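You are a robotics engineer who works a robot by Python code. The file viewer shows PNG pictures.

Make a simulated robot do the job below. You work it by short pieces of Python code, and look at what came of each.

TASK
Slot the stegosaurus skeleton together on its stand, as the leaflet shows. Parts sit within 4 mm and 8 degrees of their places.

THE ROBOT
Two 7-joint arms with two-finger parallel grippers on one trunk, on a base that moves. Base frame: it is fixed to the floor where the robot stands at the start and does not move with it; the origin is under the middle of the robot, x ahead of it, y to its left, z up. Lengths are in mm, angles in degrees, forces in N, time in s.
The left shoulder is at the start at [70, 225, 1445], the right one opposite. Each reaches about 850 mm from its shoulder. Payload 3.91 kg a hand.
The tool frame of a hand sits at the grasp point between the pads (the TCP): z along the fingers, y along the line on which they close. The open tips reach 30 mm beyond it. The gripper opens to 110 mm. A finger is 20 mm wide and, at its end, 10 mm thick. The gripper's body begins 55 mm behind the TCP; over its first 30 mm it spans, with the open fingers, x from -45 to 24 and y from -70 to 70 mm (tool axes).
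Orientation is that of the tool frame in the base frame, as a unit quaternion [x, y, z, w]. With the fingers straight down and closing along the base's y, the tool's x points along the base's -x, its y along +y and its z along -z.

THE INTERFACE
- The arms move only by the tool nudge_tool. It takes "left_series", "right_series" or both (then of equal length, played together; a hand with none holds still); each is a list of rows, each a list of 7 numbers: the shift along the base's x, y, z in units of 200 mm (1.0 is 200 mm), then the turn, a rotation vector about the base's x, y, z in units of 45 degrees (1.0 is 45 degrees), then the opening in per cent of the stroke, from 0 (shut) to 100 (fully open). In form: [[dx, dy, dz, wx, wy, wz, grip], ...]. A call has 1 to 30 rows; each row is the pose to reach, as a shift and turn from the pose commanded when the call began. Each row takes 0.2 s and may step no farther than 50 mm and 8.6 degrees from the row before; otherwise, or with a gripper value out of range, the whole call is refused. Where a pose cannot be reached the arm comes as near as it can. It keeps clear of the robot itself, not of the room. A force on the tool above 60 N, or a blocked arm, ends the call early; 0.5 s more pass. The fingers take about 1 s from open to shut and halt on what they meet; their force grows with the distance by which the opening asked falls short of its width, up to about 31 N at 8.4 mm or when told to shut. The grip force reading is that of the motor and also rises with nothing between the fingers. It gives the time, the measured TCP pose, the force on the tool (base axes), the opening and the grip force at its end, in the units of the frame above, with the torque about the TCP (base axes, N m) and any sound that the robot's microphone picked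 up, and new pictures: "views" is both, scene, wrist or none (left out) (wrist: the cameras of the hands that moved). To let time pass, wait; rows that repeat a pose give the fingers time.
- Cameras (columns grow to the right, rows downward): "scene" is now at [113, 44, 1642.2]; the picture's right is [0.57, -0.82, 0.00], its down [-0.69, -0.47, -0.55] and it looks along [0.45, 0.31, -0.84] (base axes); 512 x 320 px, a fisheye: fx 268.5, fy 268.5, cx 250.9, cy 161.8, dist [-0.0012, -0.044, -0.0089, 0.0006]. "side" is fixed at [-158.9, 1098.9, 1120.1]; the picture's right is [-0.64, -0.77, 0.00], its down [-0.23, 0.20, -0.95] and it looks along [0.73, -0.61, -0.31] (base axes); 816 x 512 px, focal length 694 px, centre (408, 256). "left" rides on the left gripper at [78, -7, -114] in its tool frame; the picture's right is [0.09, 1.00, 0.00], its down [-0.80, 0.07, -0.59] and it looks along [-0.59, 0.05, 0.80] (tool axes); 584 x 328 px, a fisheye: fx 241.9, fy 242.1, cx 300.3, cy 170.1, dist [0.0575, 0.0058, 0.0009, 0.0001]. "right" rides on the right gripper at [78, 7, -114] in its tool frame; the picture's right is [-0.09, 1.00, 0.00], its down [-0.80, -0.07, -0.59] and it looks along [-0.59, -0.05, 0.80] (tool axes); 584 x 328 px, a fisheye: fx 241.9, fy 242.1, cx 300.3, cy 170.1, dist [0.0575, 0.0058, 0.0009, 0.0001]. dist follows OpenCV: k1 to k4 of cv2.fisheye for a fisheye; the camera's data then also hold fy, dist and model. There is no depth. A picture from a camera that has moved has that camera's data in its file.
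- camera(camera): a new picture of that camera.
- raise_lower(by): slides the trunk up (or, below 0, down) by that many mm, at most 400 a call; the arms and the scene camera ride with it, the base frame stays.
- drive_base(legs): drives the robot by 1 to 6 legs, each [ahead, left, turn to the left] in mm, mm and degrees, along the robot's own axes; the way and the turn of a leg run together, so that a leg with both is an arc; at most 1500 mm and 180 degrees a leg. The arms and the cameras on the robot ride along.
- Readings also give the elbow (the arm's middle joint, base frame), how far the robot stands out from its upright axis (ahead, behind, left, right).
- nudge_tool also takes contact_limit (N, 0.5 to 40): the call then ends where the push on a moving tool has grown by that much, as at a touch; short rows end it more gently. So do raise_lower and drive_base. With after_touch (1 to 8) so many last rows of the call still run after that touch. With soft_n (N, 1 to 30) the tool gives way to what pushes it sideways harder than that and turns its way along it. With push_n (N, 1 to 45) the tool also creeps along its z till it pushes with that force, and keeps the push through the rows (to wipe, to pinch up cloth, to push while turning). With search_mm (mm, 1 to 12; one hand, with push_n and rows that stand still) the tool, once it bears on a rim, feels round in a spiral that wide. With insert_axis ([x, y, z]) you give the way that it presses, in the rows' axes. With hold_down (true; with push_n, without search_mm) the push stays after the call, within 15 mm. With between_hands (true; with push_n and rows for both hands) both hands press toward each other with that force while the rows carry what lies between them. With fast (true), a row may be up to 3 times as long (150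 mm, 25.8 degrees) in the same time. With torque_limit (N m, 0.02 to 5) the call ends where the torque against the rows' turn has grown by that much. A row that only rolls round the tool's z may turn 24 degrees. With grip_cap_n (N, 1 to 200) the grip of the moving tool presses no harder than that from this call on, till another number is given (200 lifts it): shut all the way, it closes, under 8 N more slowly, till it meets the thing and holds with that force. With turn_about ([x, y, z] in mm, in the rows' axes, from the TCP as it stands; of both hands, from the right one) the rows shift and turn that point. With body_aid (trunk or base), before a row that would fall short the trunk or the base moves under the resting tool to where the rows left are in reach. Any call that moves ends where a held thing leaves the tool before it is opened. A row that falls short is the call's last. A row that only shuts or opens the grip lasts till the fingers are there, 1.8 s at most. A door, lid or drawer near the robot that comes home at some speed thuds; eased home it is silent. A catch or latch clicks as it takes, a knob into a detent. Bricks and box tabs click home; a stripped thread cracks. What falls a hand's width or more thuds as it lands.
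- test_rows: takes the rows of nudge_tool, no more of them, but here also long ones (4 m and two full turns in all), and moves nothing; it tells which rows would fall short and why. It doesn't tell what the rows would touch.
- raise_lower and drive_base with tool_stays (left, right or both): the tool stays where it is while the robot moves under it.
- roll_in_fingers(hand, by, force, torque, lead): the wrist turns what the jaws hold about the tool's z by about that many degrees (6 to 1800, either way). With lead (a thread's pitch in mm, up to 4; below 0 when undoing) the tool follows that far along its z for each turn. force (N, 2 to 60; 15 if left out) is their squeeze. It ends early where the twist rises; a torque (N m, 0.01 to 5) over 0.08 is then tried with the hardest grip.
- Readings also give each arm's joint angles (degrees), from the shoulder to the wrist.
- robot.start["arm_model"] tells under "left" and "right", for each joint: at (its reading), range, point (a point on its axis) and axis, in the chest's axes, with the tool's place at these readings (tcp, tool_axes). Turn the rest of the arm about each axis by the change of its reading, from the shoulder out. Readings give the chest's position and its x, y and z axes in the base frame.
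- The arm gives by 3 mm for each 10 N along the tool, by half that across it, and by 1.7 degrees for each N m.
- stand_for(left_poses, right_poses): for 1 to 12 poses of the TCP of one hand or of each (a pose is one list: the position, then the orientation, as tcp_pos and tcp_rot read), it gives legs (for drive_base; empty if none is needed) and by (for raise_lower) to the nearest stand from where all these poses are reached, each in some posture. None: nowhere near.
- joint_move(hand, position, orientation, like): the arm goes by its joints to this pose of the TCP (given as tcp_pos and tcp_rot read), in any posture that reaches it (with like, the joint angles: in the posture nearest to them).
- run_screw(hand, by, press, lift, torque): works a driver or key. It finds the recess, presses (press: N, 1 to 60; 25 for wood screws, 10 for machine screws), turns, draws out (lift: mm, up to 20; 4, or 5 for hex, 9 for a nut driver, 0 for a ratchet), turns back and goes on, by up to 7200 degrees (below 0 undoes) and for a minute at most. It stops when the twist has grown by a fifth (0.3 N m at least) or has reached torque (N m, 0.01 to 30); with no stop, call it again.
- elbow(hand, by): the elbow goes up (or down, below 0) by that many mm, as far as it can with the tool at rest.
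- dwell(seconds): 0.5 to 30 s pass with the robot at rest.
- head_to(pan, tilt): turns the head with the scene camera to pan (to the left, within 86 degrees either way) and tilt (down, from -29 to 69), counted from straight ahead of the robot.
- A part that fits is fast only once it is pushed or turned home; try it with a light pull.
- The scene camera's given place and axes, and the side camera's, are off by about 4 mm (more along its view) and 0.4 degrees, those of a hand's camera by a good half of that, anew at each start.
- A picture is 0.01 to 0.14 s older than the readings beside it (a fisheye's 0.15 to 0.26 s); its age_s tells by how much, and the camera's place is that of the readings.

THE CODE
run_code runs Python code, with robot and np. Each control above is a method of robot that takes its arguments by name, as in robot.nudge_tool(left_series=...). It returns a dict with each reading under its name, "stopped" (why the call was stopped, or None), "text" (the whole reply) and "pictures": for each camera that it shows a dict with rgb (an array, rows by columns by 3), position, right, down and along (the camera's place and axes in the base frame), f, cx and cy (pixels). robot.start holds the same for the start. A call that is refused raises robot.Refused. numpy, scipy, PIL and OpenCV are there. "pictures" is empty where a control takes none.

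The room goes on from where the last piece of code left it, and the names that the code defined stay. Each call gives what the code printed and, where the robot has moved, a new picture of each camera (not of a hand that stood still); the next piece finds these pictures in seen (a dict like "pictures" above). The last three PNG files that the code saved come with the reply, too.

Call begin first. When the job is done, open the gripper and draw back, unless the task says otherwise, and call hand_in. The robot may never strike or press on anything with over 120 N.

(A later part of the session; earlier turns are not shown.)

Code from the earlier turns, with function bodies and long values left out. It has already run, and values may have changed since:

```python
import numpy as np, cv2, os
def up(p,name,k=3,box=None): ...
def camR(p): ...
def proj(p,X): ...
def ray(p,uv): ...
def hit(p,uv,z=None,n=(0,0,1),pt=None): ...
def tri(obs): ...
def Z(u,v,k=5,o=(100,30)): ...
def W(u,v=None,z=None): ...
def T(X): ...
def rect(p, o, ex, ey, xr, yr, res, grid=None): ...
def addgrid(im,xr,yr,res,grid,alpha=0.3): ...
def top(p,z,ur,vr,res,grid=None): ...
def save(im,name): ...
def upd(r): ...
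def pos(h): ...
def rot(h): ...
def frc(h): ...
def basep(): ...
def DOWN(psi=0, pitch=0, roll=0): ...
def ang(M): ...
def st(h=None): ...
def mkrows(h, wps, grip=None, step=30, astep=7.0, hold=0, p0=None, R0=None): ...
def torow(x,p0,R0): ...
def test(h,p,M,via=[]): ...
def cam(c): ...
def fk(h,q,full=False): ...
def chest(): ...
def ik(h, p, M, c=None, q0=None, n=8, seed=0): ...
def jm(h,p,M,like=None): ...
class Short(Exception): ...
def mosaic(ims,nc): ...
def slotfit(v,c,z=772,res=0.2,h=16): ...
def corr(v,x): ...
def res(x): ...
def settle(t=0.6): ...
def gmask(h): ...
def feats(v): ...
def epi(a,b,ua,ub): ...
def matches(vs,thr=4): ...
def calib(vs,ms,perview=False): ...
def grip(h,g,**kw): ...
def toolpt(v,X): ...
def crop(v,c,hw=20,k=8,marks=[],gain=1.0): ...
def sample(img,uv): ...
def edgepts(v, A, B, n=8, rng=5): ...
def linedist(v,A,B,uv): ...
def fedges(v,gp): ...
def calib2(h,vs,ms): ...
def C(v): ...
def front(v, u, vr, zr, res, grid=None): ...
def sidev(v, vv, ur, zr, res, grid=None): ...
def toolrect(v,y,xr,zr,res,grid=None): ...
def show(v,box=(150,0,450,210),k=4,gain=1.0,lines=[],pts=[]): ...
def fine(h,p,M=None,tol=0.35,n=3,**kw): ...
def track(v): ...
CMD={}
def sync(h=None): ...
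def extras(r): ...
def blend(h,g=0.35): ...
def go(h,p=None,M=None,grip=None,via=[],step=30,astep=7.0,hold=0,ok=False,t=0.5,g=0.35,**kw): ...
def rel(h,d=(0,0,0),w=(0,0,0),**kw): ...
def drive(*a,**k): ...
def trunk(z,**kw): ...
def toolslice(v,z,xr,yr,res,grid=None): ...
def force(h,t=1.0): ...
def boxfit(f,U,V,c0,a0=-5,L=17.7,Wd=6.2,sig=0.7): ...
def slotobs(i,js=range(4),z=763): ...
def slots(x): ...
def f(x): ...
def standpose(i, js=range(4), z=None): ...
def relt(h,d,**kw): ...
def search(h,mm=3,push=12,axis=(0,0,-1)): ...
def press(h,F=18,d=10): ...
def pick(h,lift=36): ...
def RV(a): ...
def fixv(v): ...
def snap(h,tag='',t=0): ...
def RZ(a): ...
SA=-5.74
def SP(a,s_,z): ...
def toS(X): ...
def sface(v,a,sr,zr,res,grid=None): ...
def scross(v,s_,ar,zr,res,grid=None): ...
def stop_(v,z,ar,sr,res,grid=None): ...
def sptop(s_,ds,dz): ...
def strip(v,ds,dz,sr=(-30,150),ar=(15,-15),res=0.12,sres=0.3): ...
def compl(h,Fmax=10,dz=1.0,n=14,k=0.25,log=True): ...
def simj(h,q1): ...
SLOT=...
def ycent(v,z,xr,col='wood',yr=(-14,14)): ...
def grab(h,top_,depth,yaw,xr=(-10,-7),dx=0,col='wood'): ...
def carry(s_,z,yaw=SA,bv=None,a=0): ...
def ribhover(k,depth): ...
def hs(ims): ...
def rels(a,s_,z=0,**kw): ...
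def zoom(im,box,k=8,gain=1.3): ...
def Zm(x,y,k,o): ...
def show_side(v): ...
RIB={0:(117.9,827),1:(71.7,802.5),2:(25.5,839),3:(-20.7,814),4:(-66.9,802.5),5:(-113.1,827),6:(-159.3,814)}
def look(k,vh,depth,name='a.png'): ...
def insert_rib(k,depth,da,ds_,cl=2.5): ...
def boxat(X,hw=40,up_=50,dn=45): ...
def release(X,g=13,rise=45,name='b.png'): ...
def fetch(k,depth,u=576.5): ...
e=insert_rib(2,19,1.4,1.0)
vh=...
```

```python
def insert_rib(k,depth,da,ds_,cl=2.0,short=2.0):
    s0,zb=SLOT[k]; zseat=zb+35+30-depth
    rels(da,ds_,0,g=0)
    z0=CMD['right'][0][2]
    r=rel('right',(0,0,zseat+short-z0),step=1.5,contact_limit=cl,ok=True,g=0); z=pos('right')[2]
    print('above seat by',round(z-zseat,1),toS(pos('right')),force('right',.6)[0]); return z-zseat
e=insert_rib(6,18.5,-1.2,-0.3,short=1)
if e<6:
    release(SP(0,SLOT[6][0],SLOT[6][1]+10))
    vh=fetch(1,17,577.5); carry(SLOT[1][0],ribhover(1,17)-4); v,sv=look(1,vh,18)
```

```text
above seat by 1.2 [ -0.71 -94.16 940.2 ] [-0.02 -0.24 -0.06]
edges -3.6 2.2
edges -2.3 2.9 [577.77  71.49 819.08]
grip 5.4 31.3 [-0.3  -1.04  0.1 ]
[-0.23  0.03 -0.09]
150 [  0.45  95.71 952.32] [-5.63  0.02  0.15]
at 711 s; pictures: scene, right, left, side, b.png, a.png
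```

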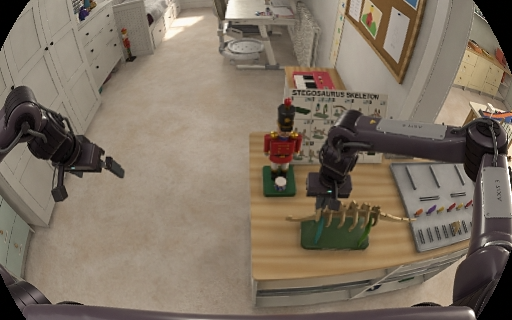

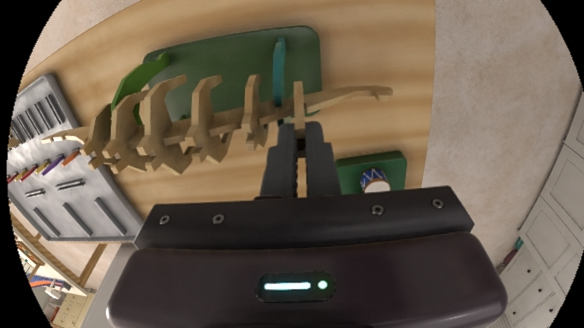

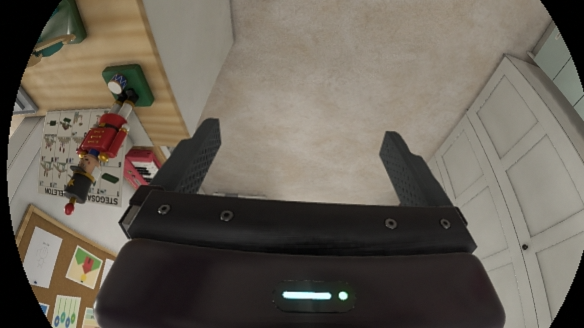

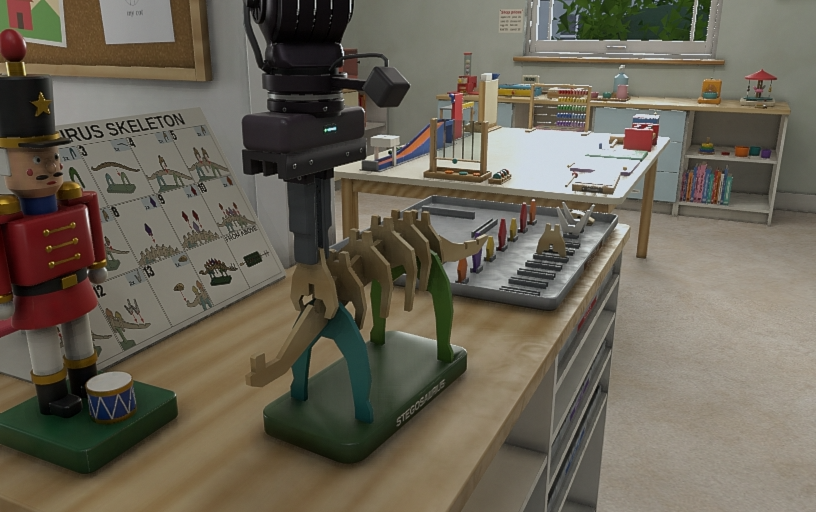

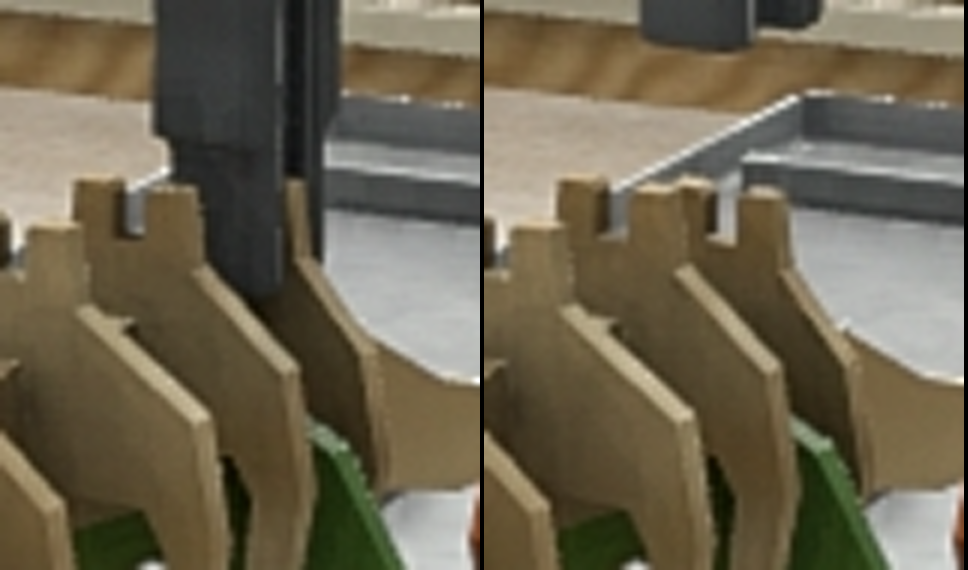

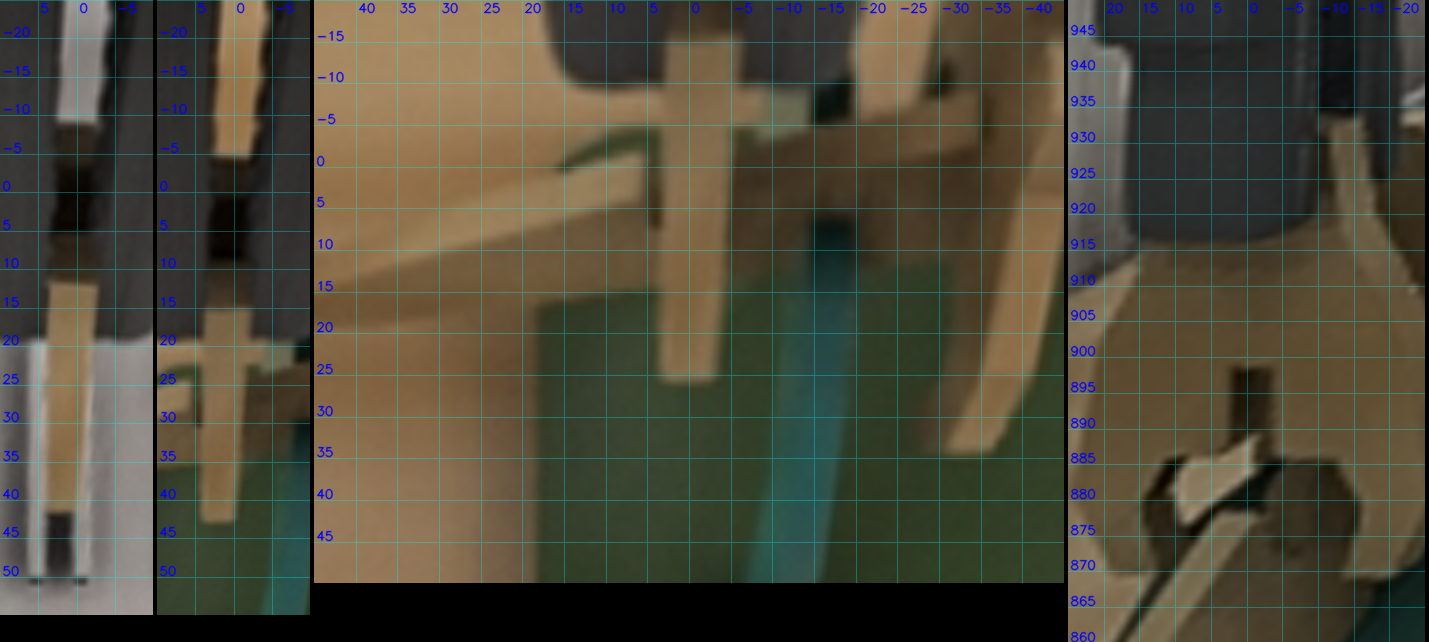

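```python
e=insert_rib(1,11.5,0.6,1.1,short=1)
if e<6:
    release(SP(0,SLOT[1][0],SLOT[1][1]+10))
    vh=fetch(4,19,577.5); carry(SLOT[7][0],ribhover(7,19)-2); v,sv=look(7,vh,19)
```

```text
above seat by 0.3 [  0.41  96.53 923.8 ] [ 0.15 -0.23 -0.11]
edges -2.8 2.8
edges -3.1 2.5 [577.45 -65.92 816.99]
grip 5.5 31.4 [ 0.31 -1.28  1.89]
[ 0.   -0.01 -0.34]
157 [   0.26 -131.3   961.95] [-5.8  -0.04  0.11]
at 758 s; pictures: scene, right, left, side, b.png, a.png
```

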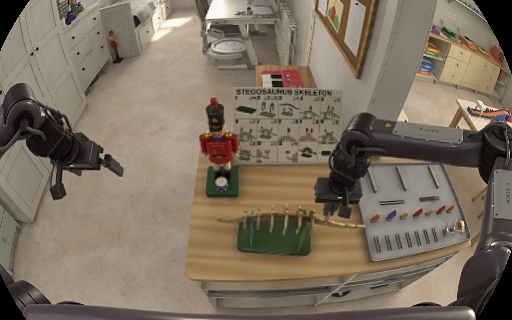

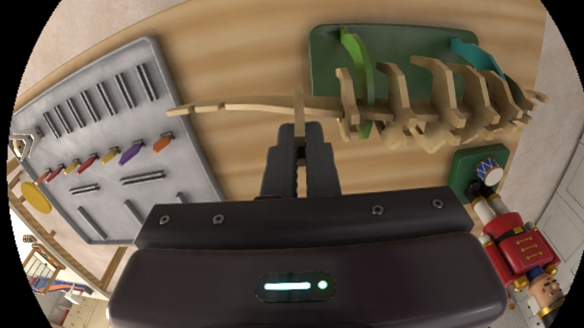

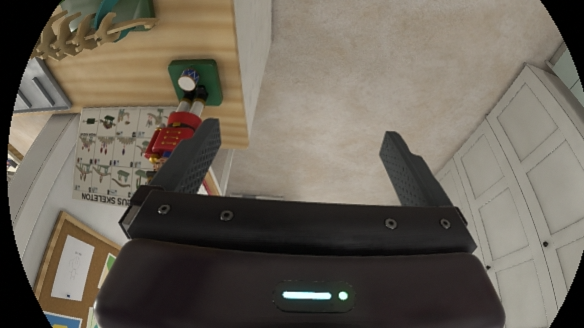

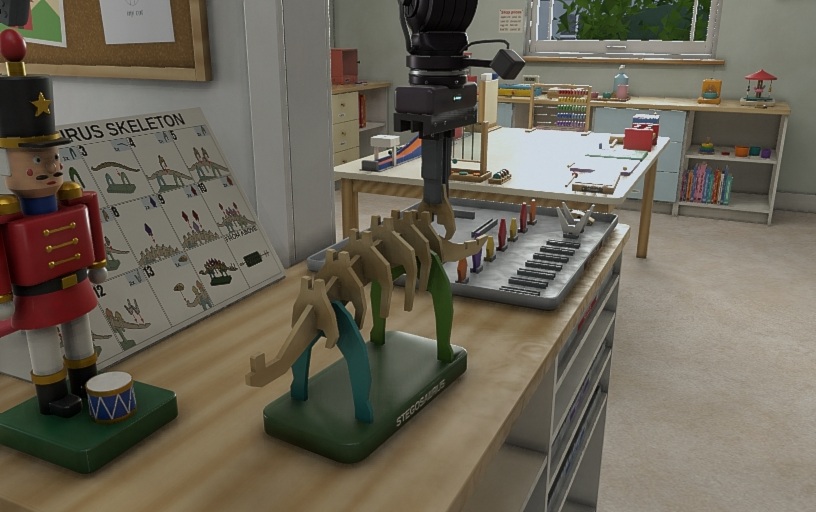

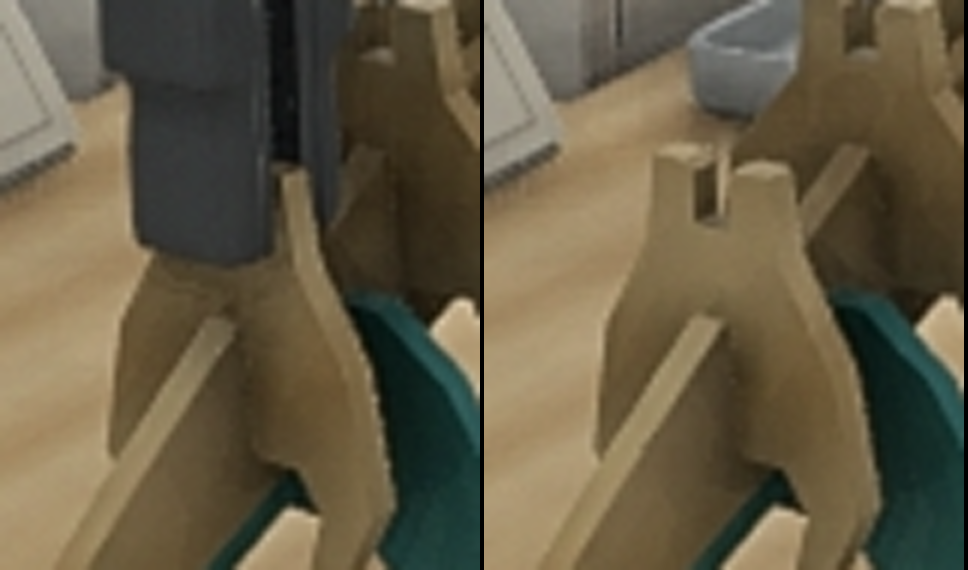

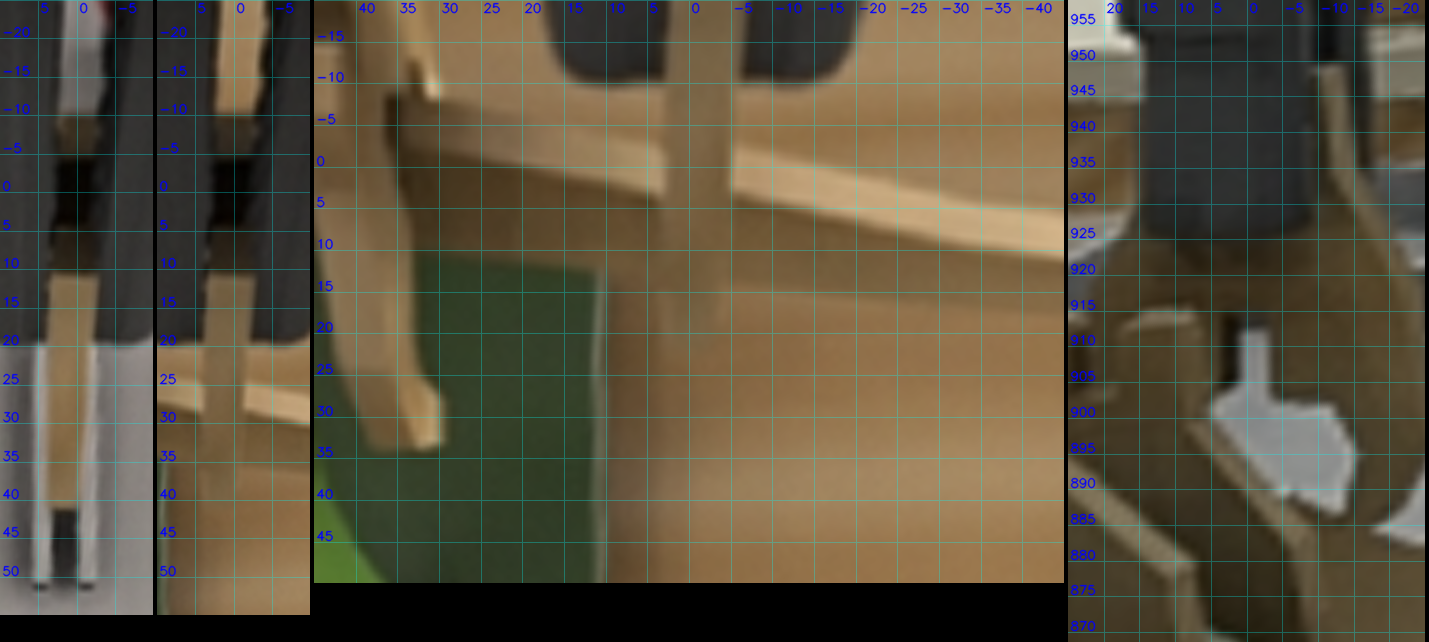

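```python
e=insert_rib(7,19,0.3,-0.9,short=2)
if e<6:
    release(SP(0,SLOT[7][0],SLOT[7][1]+10))
    go('right',SP(0,-100,1030),DOWN(SA),grip=100)
    RBV=[]
    for s_ in(-100,-19,60):
        go('right',SP(0,s_,1010),DOWN(SA)); RBV.append(snap('right','ribs')['id'])
    print(RBV)
    save(np.vstack([front(C(i),668,(-310,150),(735,835),0.3,10) for i in(17,9)]),'a.png')
```

```text
above seat by 1.7 [  -0.66 -133.09  926.2 ] [-0.02  0.11  0.12]
[161, 162, 163]
at 776 s; pictures: scene, right, side, b.png, a.png
```

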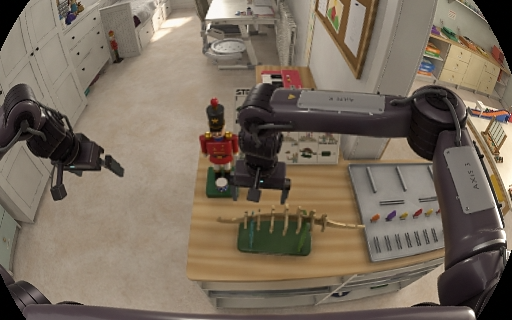

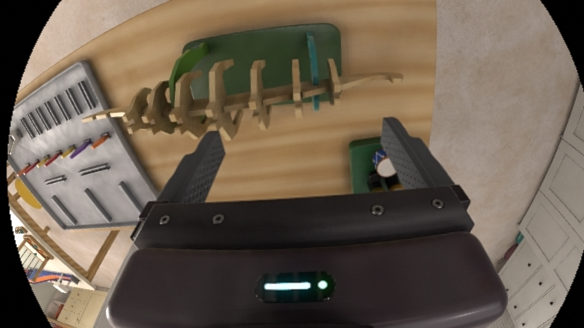

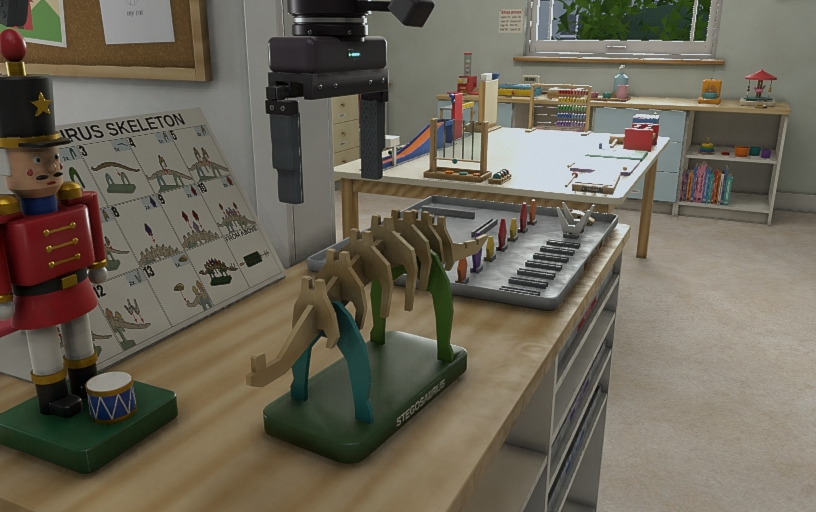

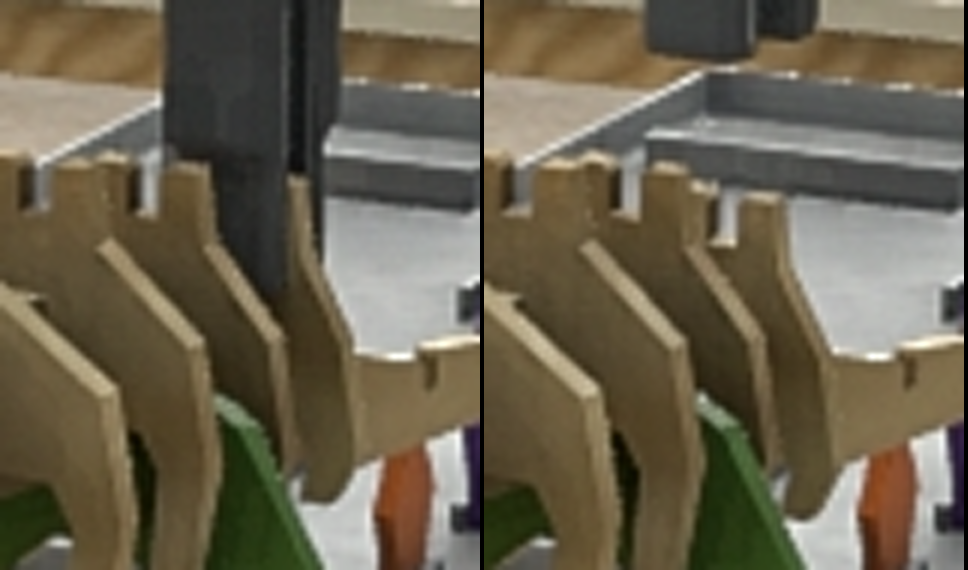

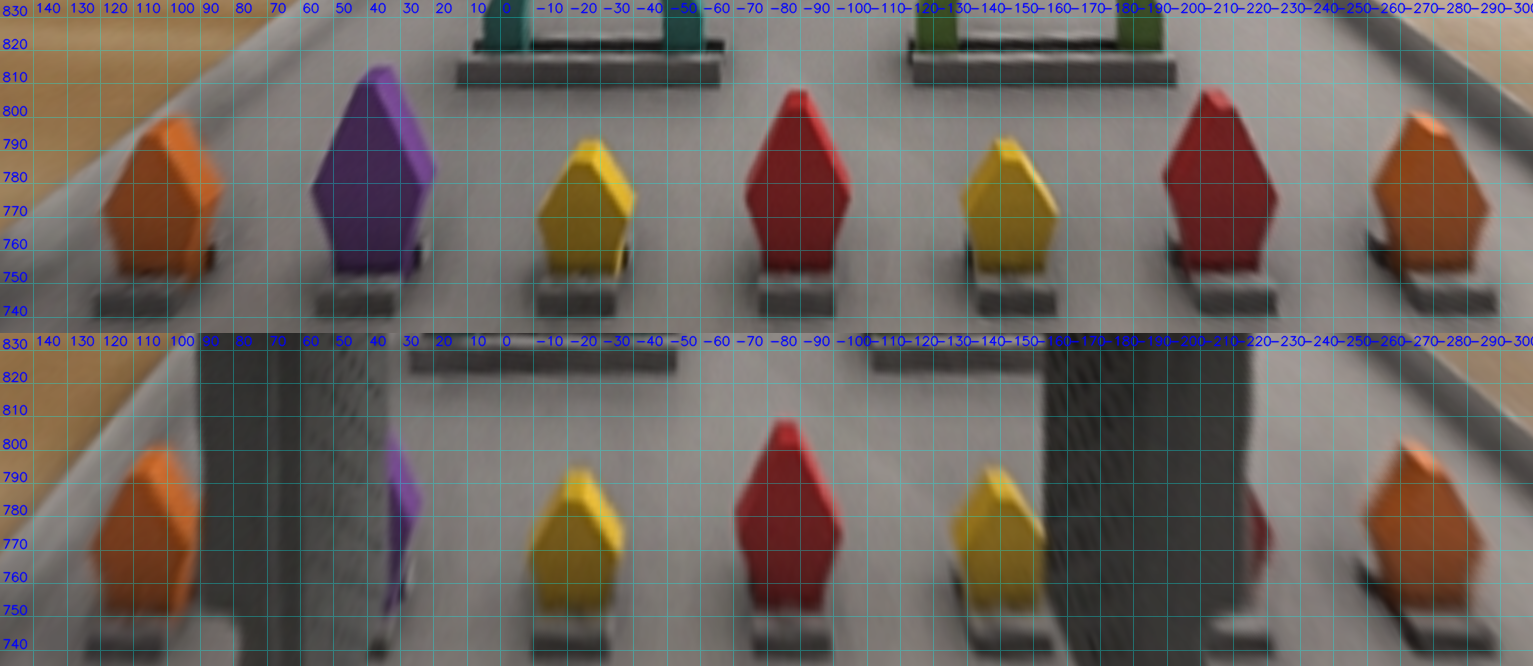

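```python
PL={0:(106,796),1:(42,809),2:(-22.5,789),3:(-87,803),4:(-151,789),5:(-215,803),6:(-279,796)}
def hoverplate(k,u=671):
    p=CMD['right'][0].copy(); p[2]=1085
    go('right',p,None,grip=24); drive(150,PL[k][0]+235)
    go('right',(u,PL[k][0],1000),DOWN(90)); go('right',(u,PL[k][0],PL[k][1]+45),DOWN(90),step=20)
    go('right',(u,PL[k][0],PL[k][1]+45),DOWN(90))
    v=snap('right','plate'); print(v['id'],v['tcp']); return v
go('right',SP(0,-100,1085),DOWN(SA))
v=hoverplate(1)
print(ycent(v,v['tcp'][2]-809,(-1,2)))
save(hs([toolslice(v,v['tcp'][2]-z,(-20,40),(20,-20),0.1,5) for z in(809,778,753)]),'a.png')
```

```text
164 [670.37  42.65 853.53]
(np.float64(-4.5), np.float64(0.9000000000000004))
at 791 s; pictures: scene, right, left, side, a.png
```

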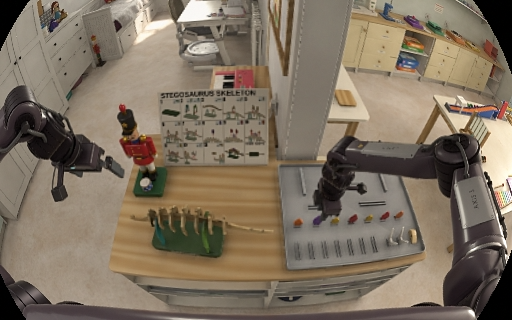

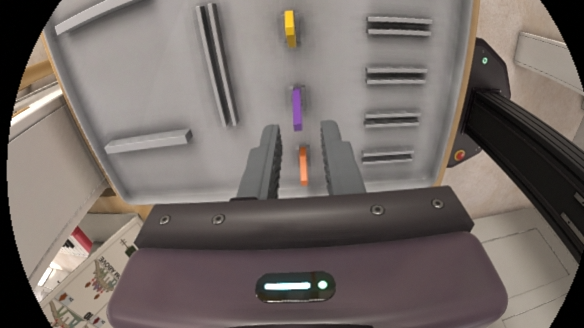

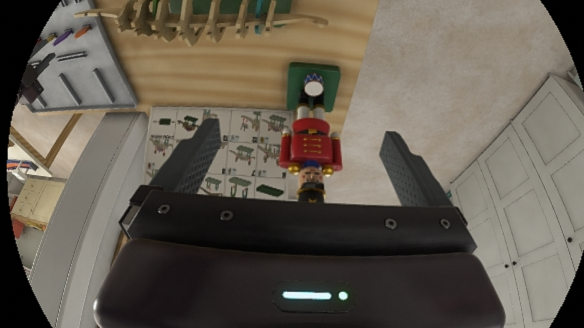

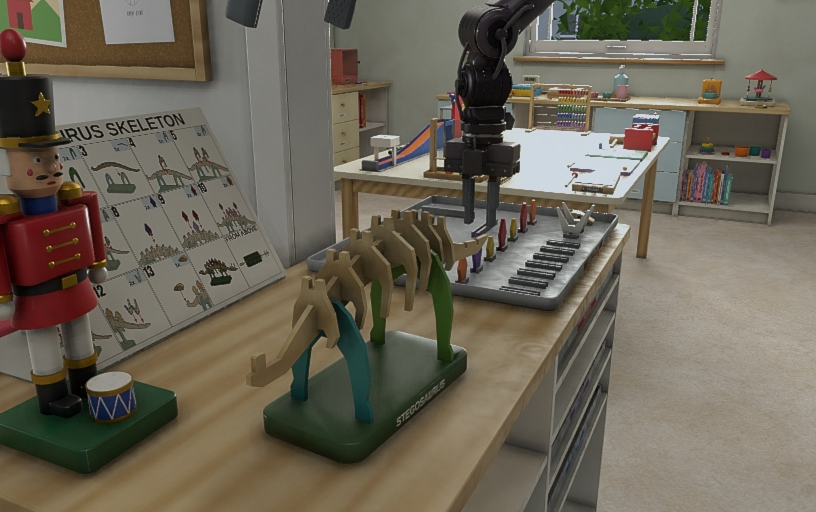

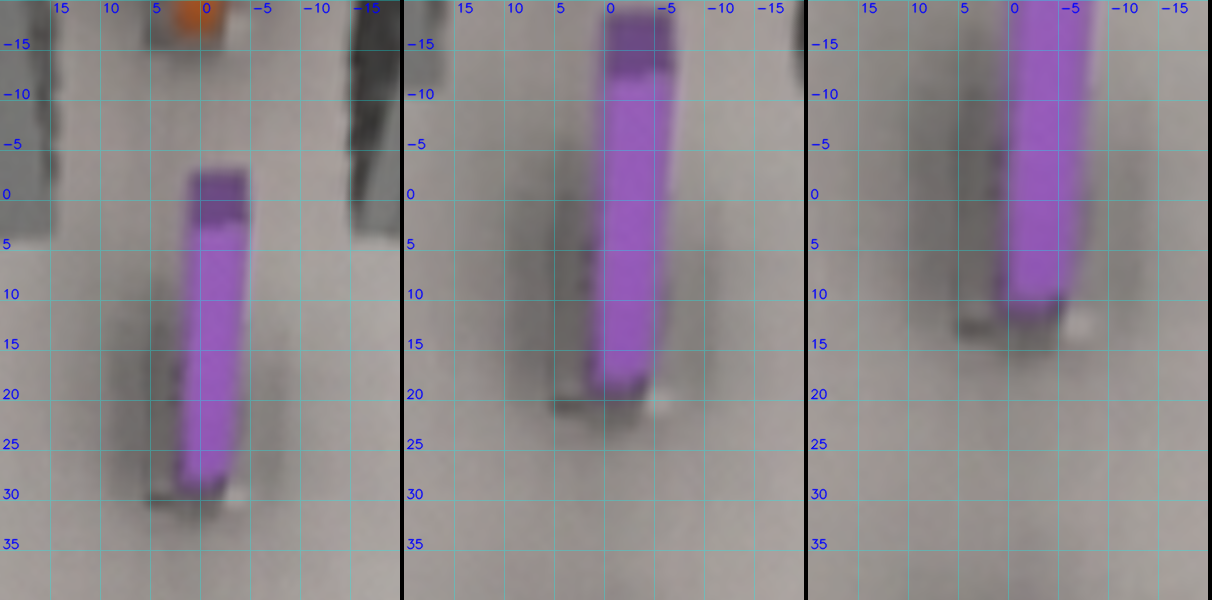

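```python
vh=grab('right',808.5,27,90,xr=(-1,2))
def carry(s_,z,yaw=SA,bv=None,a=0,zc=1100):
    p=CMD['right'][0].copy(); p[2]=zc
    go('right',p,None,step=22)
    tgt=SP(a,s_,0); drive(150,tgt[1]+215 if bv is None else bv)
    go('right',SP(a,s_,zc),DOWN(yaw),step=22)
    go('right',SP(a,s_,z),DOWN(yaw),step=12,contact_limit=3)
def platehover(k,j,depth): return SLOT[k][1]+35+12+(PL[j][1]-745)+30-depth
def lookp(k,vh,depth,name='a.png'):
    v=snap('right','plate'); sv=snap('side','plate'); s0,zb=SLOT[k]; zt=zb+35; print(v['id'],toS(v['tcp']),ang(v['R']))
    save(hs([toolslice(u,30-depth,(-15,40),(10,-10),0.1,5) for u in(vh,v)]+[toolslice(v,v['tcp'][2]-zt,(-25,30),(25,-25),0.1,5),sface(sv,-3,(s0-28,s0+28),(zt-20,zt+57),0.14,5)]),name)
    return v,sv
carry(SLOT[4][0]+0.5,platehover(4,1,27),SA+90); v,sv=lookp(4,vh,27)
save(zoom(sv,(355,160,415,240),10),'b.png')
```

```text
edges -4.5 0.9
edges -3.0 2.5 [670.95  41.65 810.72]
grip 5.2 31.2 [-0.43 -0.13  0.05]
[ 0.07  0.42 -0.24]
168 [   2.14  -17.84 1017.84] [84.38  0.17 -0.03]
at 816 s; pictures: scene, right, left, side, a.png, b.png
```

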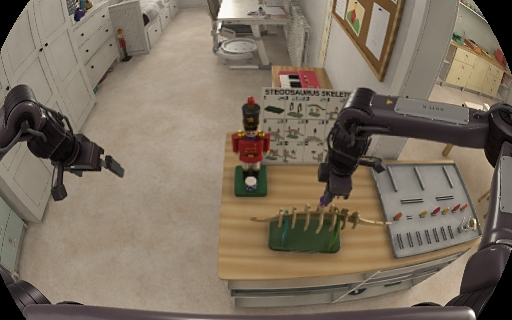

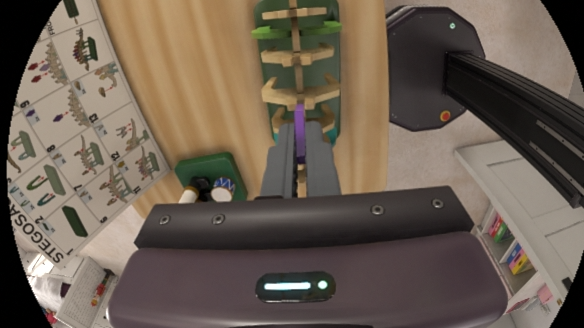

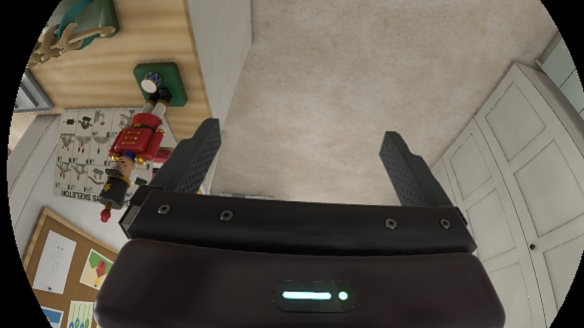

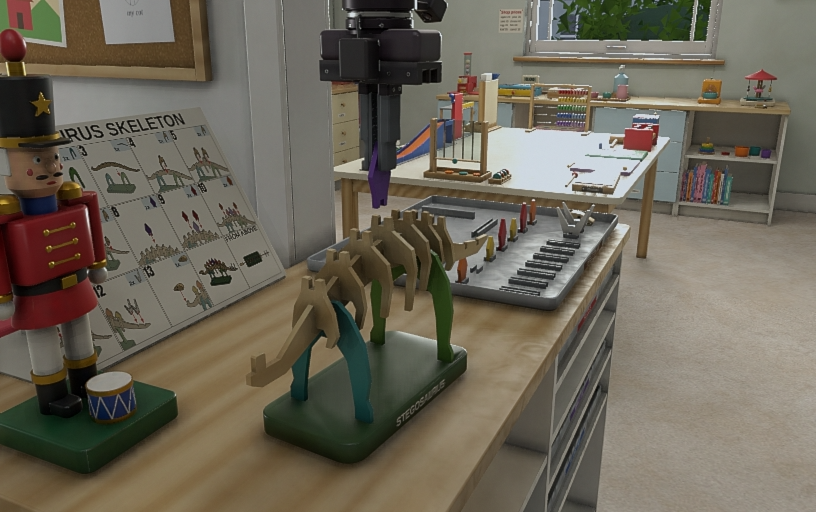

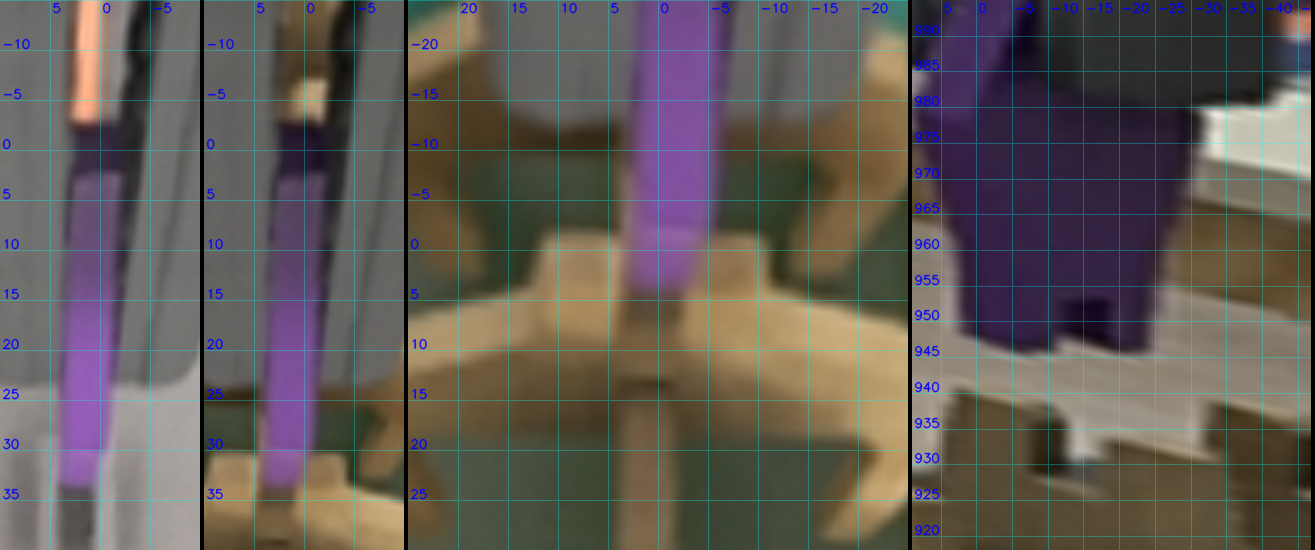

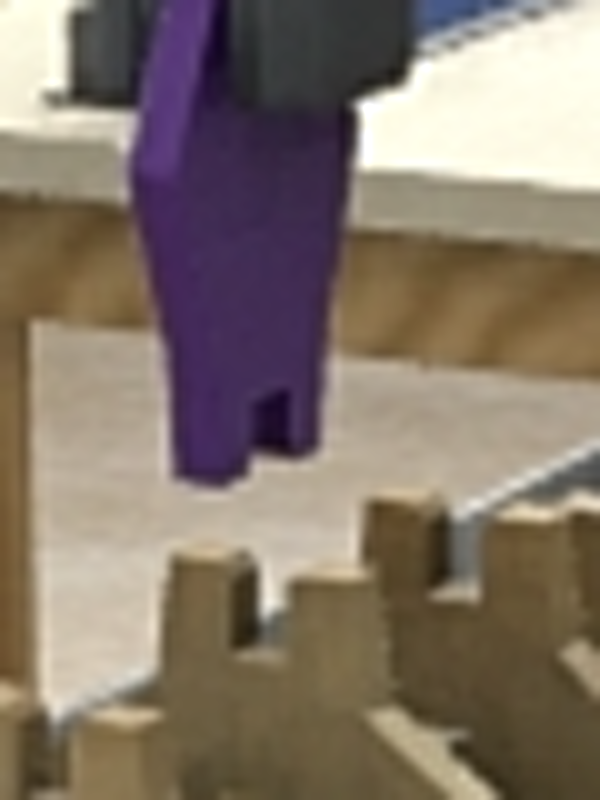

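```python
rels(-0.3,-3.0,-7,g=0,contact_limit=2)
v,sv=lookp(4,vh,27)
save(zoom(sv,(360,185,410,235),14),'b.png')
```

```text
170 [   0.92  -21.1  1010.49] [84.34  0.13  0.01]
at 817 s; pictures: scene, right, side, a.png, b.png
```

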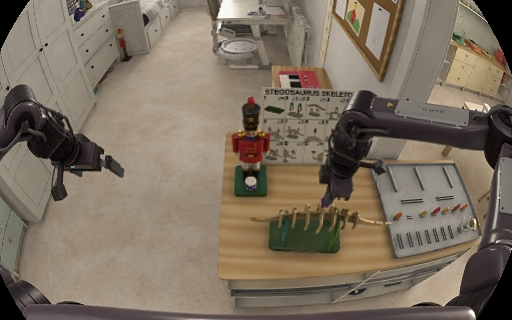

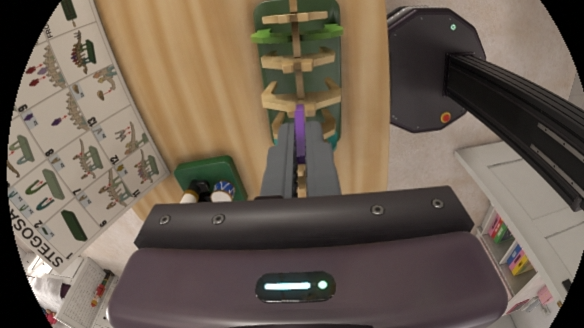

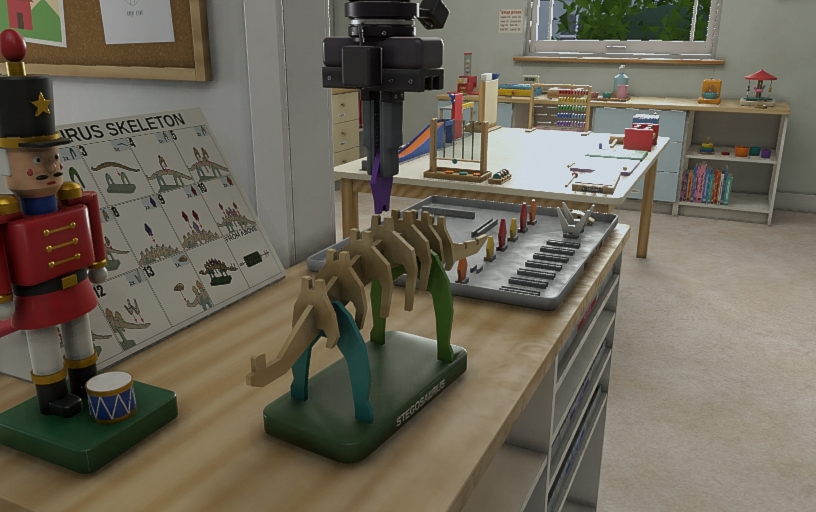

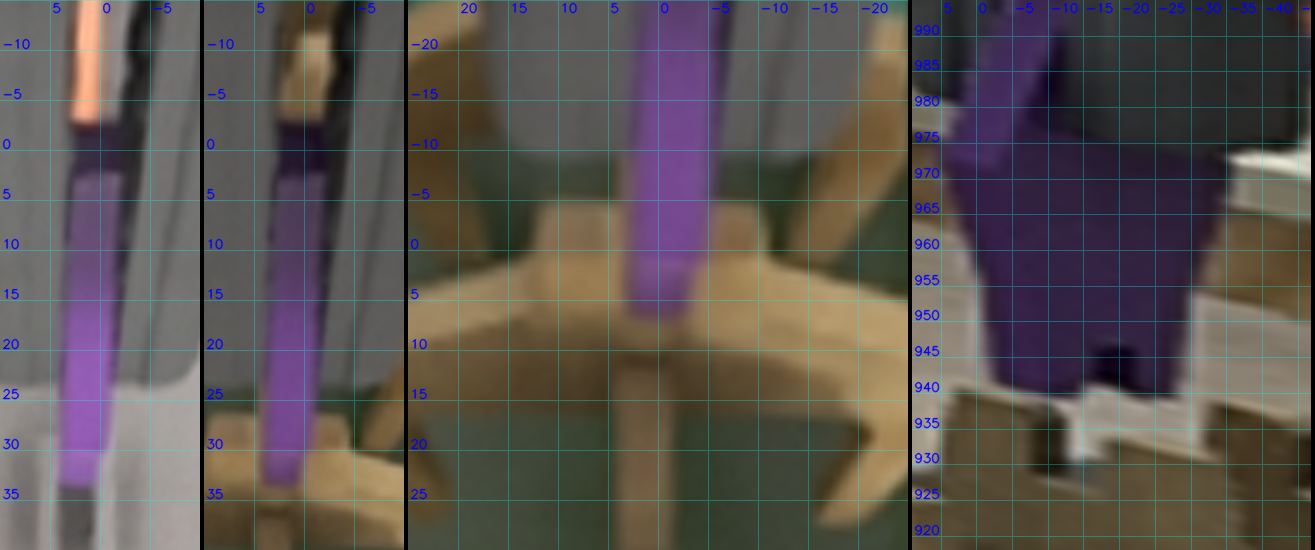

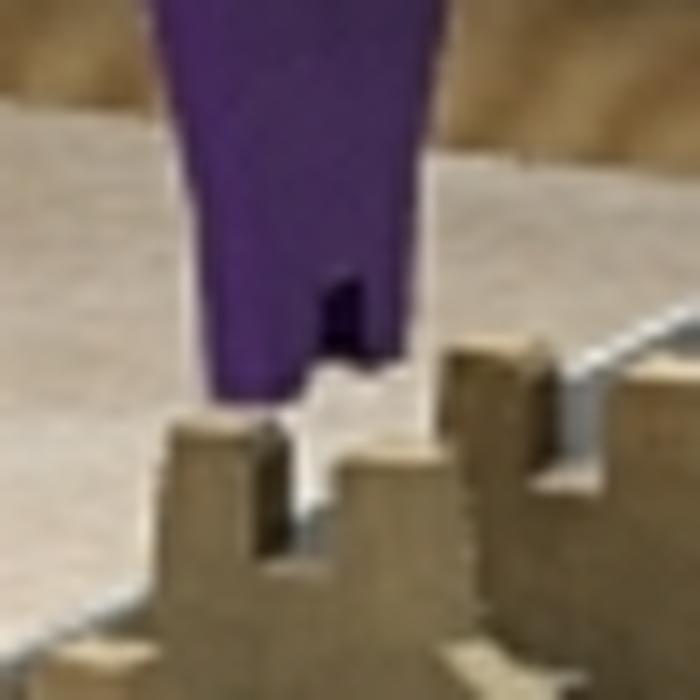

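```python
rels(0,0.4,0,g=0); z0=CMD['right'][0][2]
r=rel('right',(0,0,-26),step=1.2,contact_limit=2.5,ok=True,g=0); print(z0-pos('right')[2],toS(pos('right')),force('right'))
v,sv=lookp(4,vh,27)
```

```text
> ["stopped in row 20 (right hand): the force on the tool changed by as much as was asked; the commanded pose now lies on the row's line, as far along as the tool got"]
21.43999999999994 [  1.09 -22.13 988.7 ] (array([-0.22,  0.11,  1.15]), array([-0.01,  0.05, -0.01]))
172 [  0.23 -22.03 989.48] [84.41  0.2   0.02]
at 824 s; pictures: scene, right, side, a.png
```

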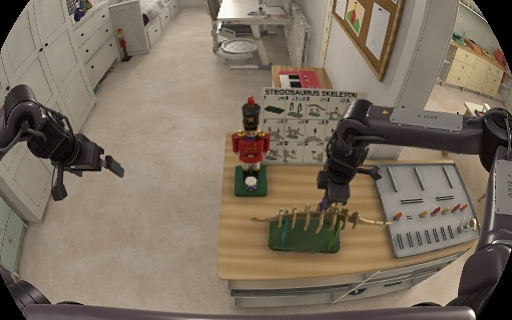

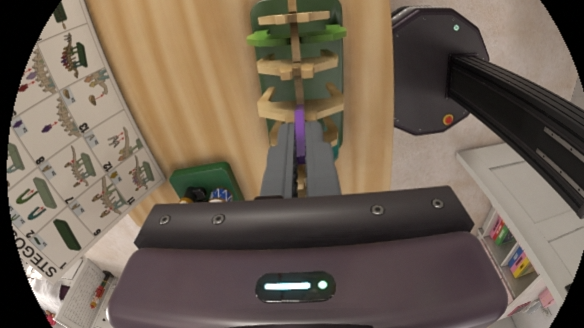

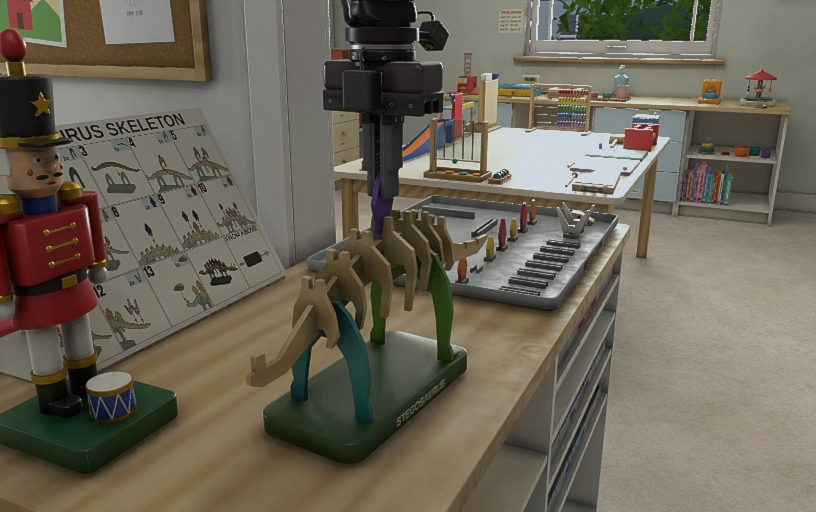

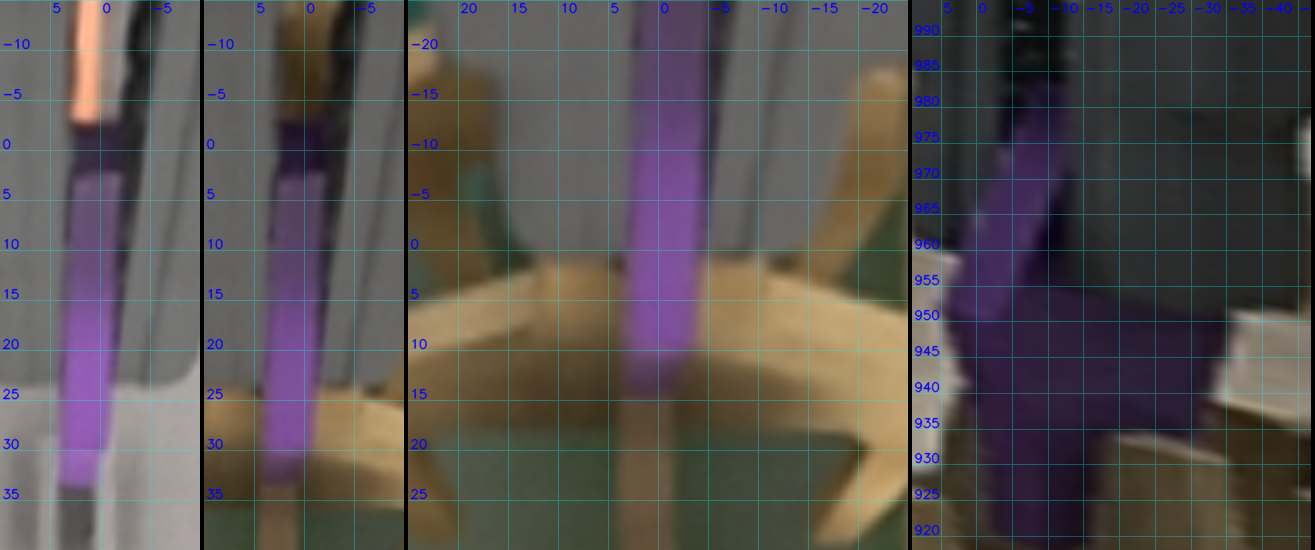

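```python
def platehover(k,j,depth): return SLOT[k][1]+35+9+(PL[j][1]-745)+30-depth
def doplate(j,k,depth):
    hoverplate(j,672); vh=grab('right',PL[j][1],depth,90,xr=(-1,2))
    carry(SLOT[k][0]-1.5,platehover(k,j,depth),SA+90); v,sv=lookp(k,vh,depth); return vh
def seatplate(j,k,depth,da,ds_,short=-2,cl=2.0):
    zseat=SLOT[k][1]+35-16+(PL[j][1]-745)+30-depth
    rels(da,ds_,0,g=0); z0=CMD['right'][0][2]
    r=rel('right',(0,0,zseat+short-z0),step=1.2,contact_limit=cl,ok=True,g=0); z=pos('right')[2]
    print('above seat by',round(z-zseat,1),toS(pos('right')),force('right',.6)[0]); return z-zseat
def relp(k): release(SP(0,SLOT[k][0],SLOT[k][1]+45),g=16,rise=50)
relp(4)
vh=doplate(3,3,27)
```

```text
176 [671.74 -86.9  847.05]
edges -3.5 2.6
edges -1.8 4.0 [673.73 -86.01 805.41]
grip 5.4 30.9 [ 0.83 -0.01  0.09]
[ 0.1  -0.01  0.12]
180 [  -0.14   18.1  1002.38] [84.48  0.13  0.03]
at 866 s; pictures: scene, right, left, side, b.png, a.png
```

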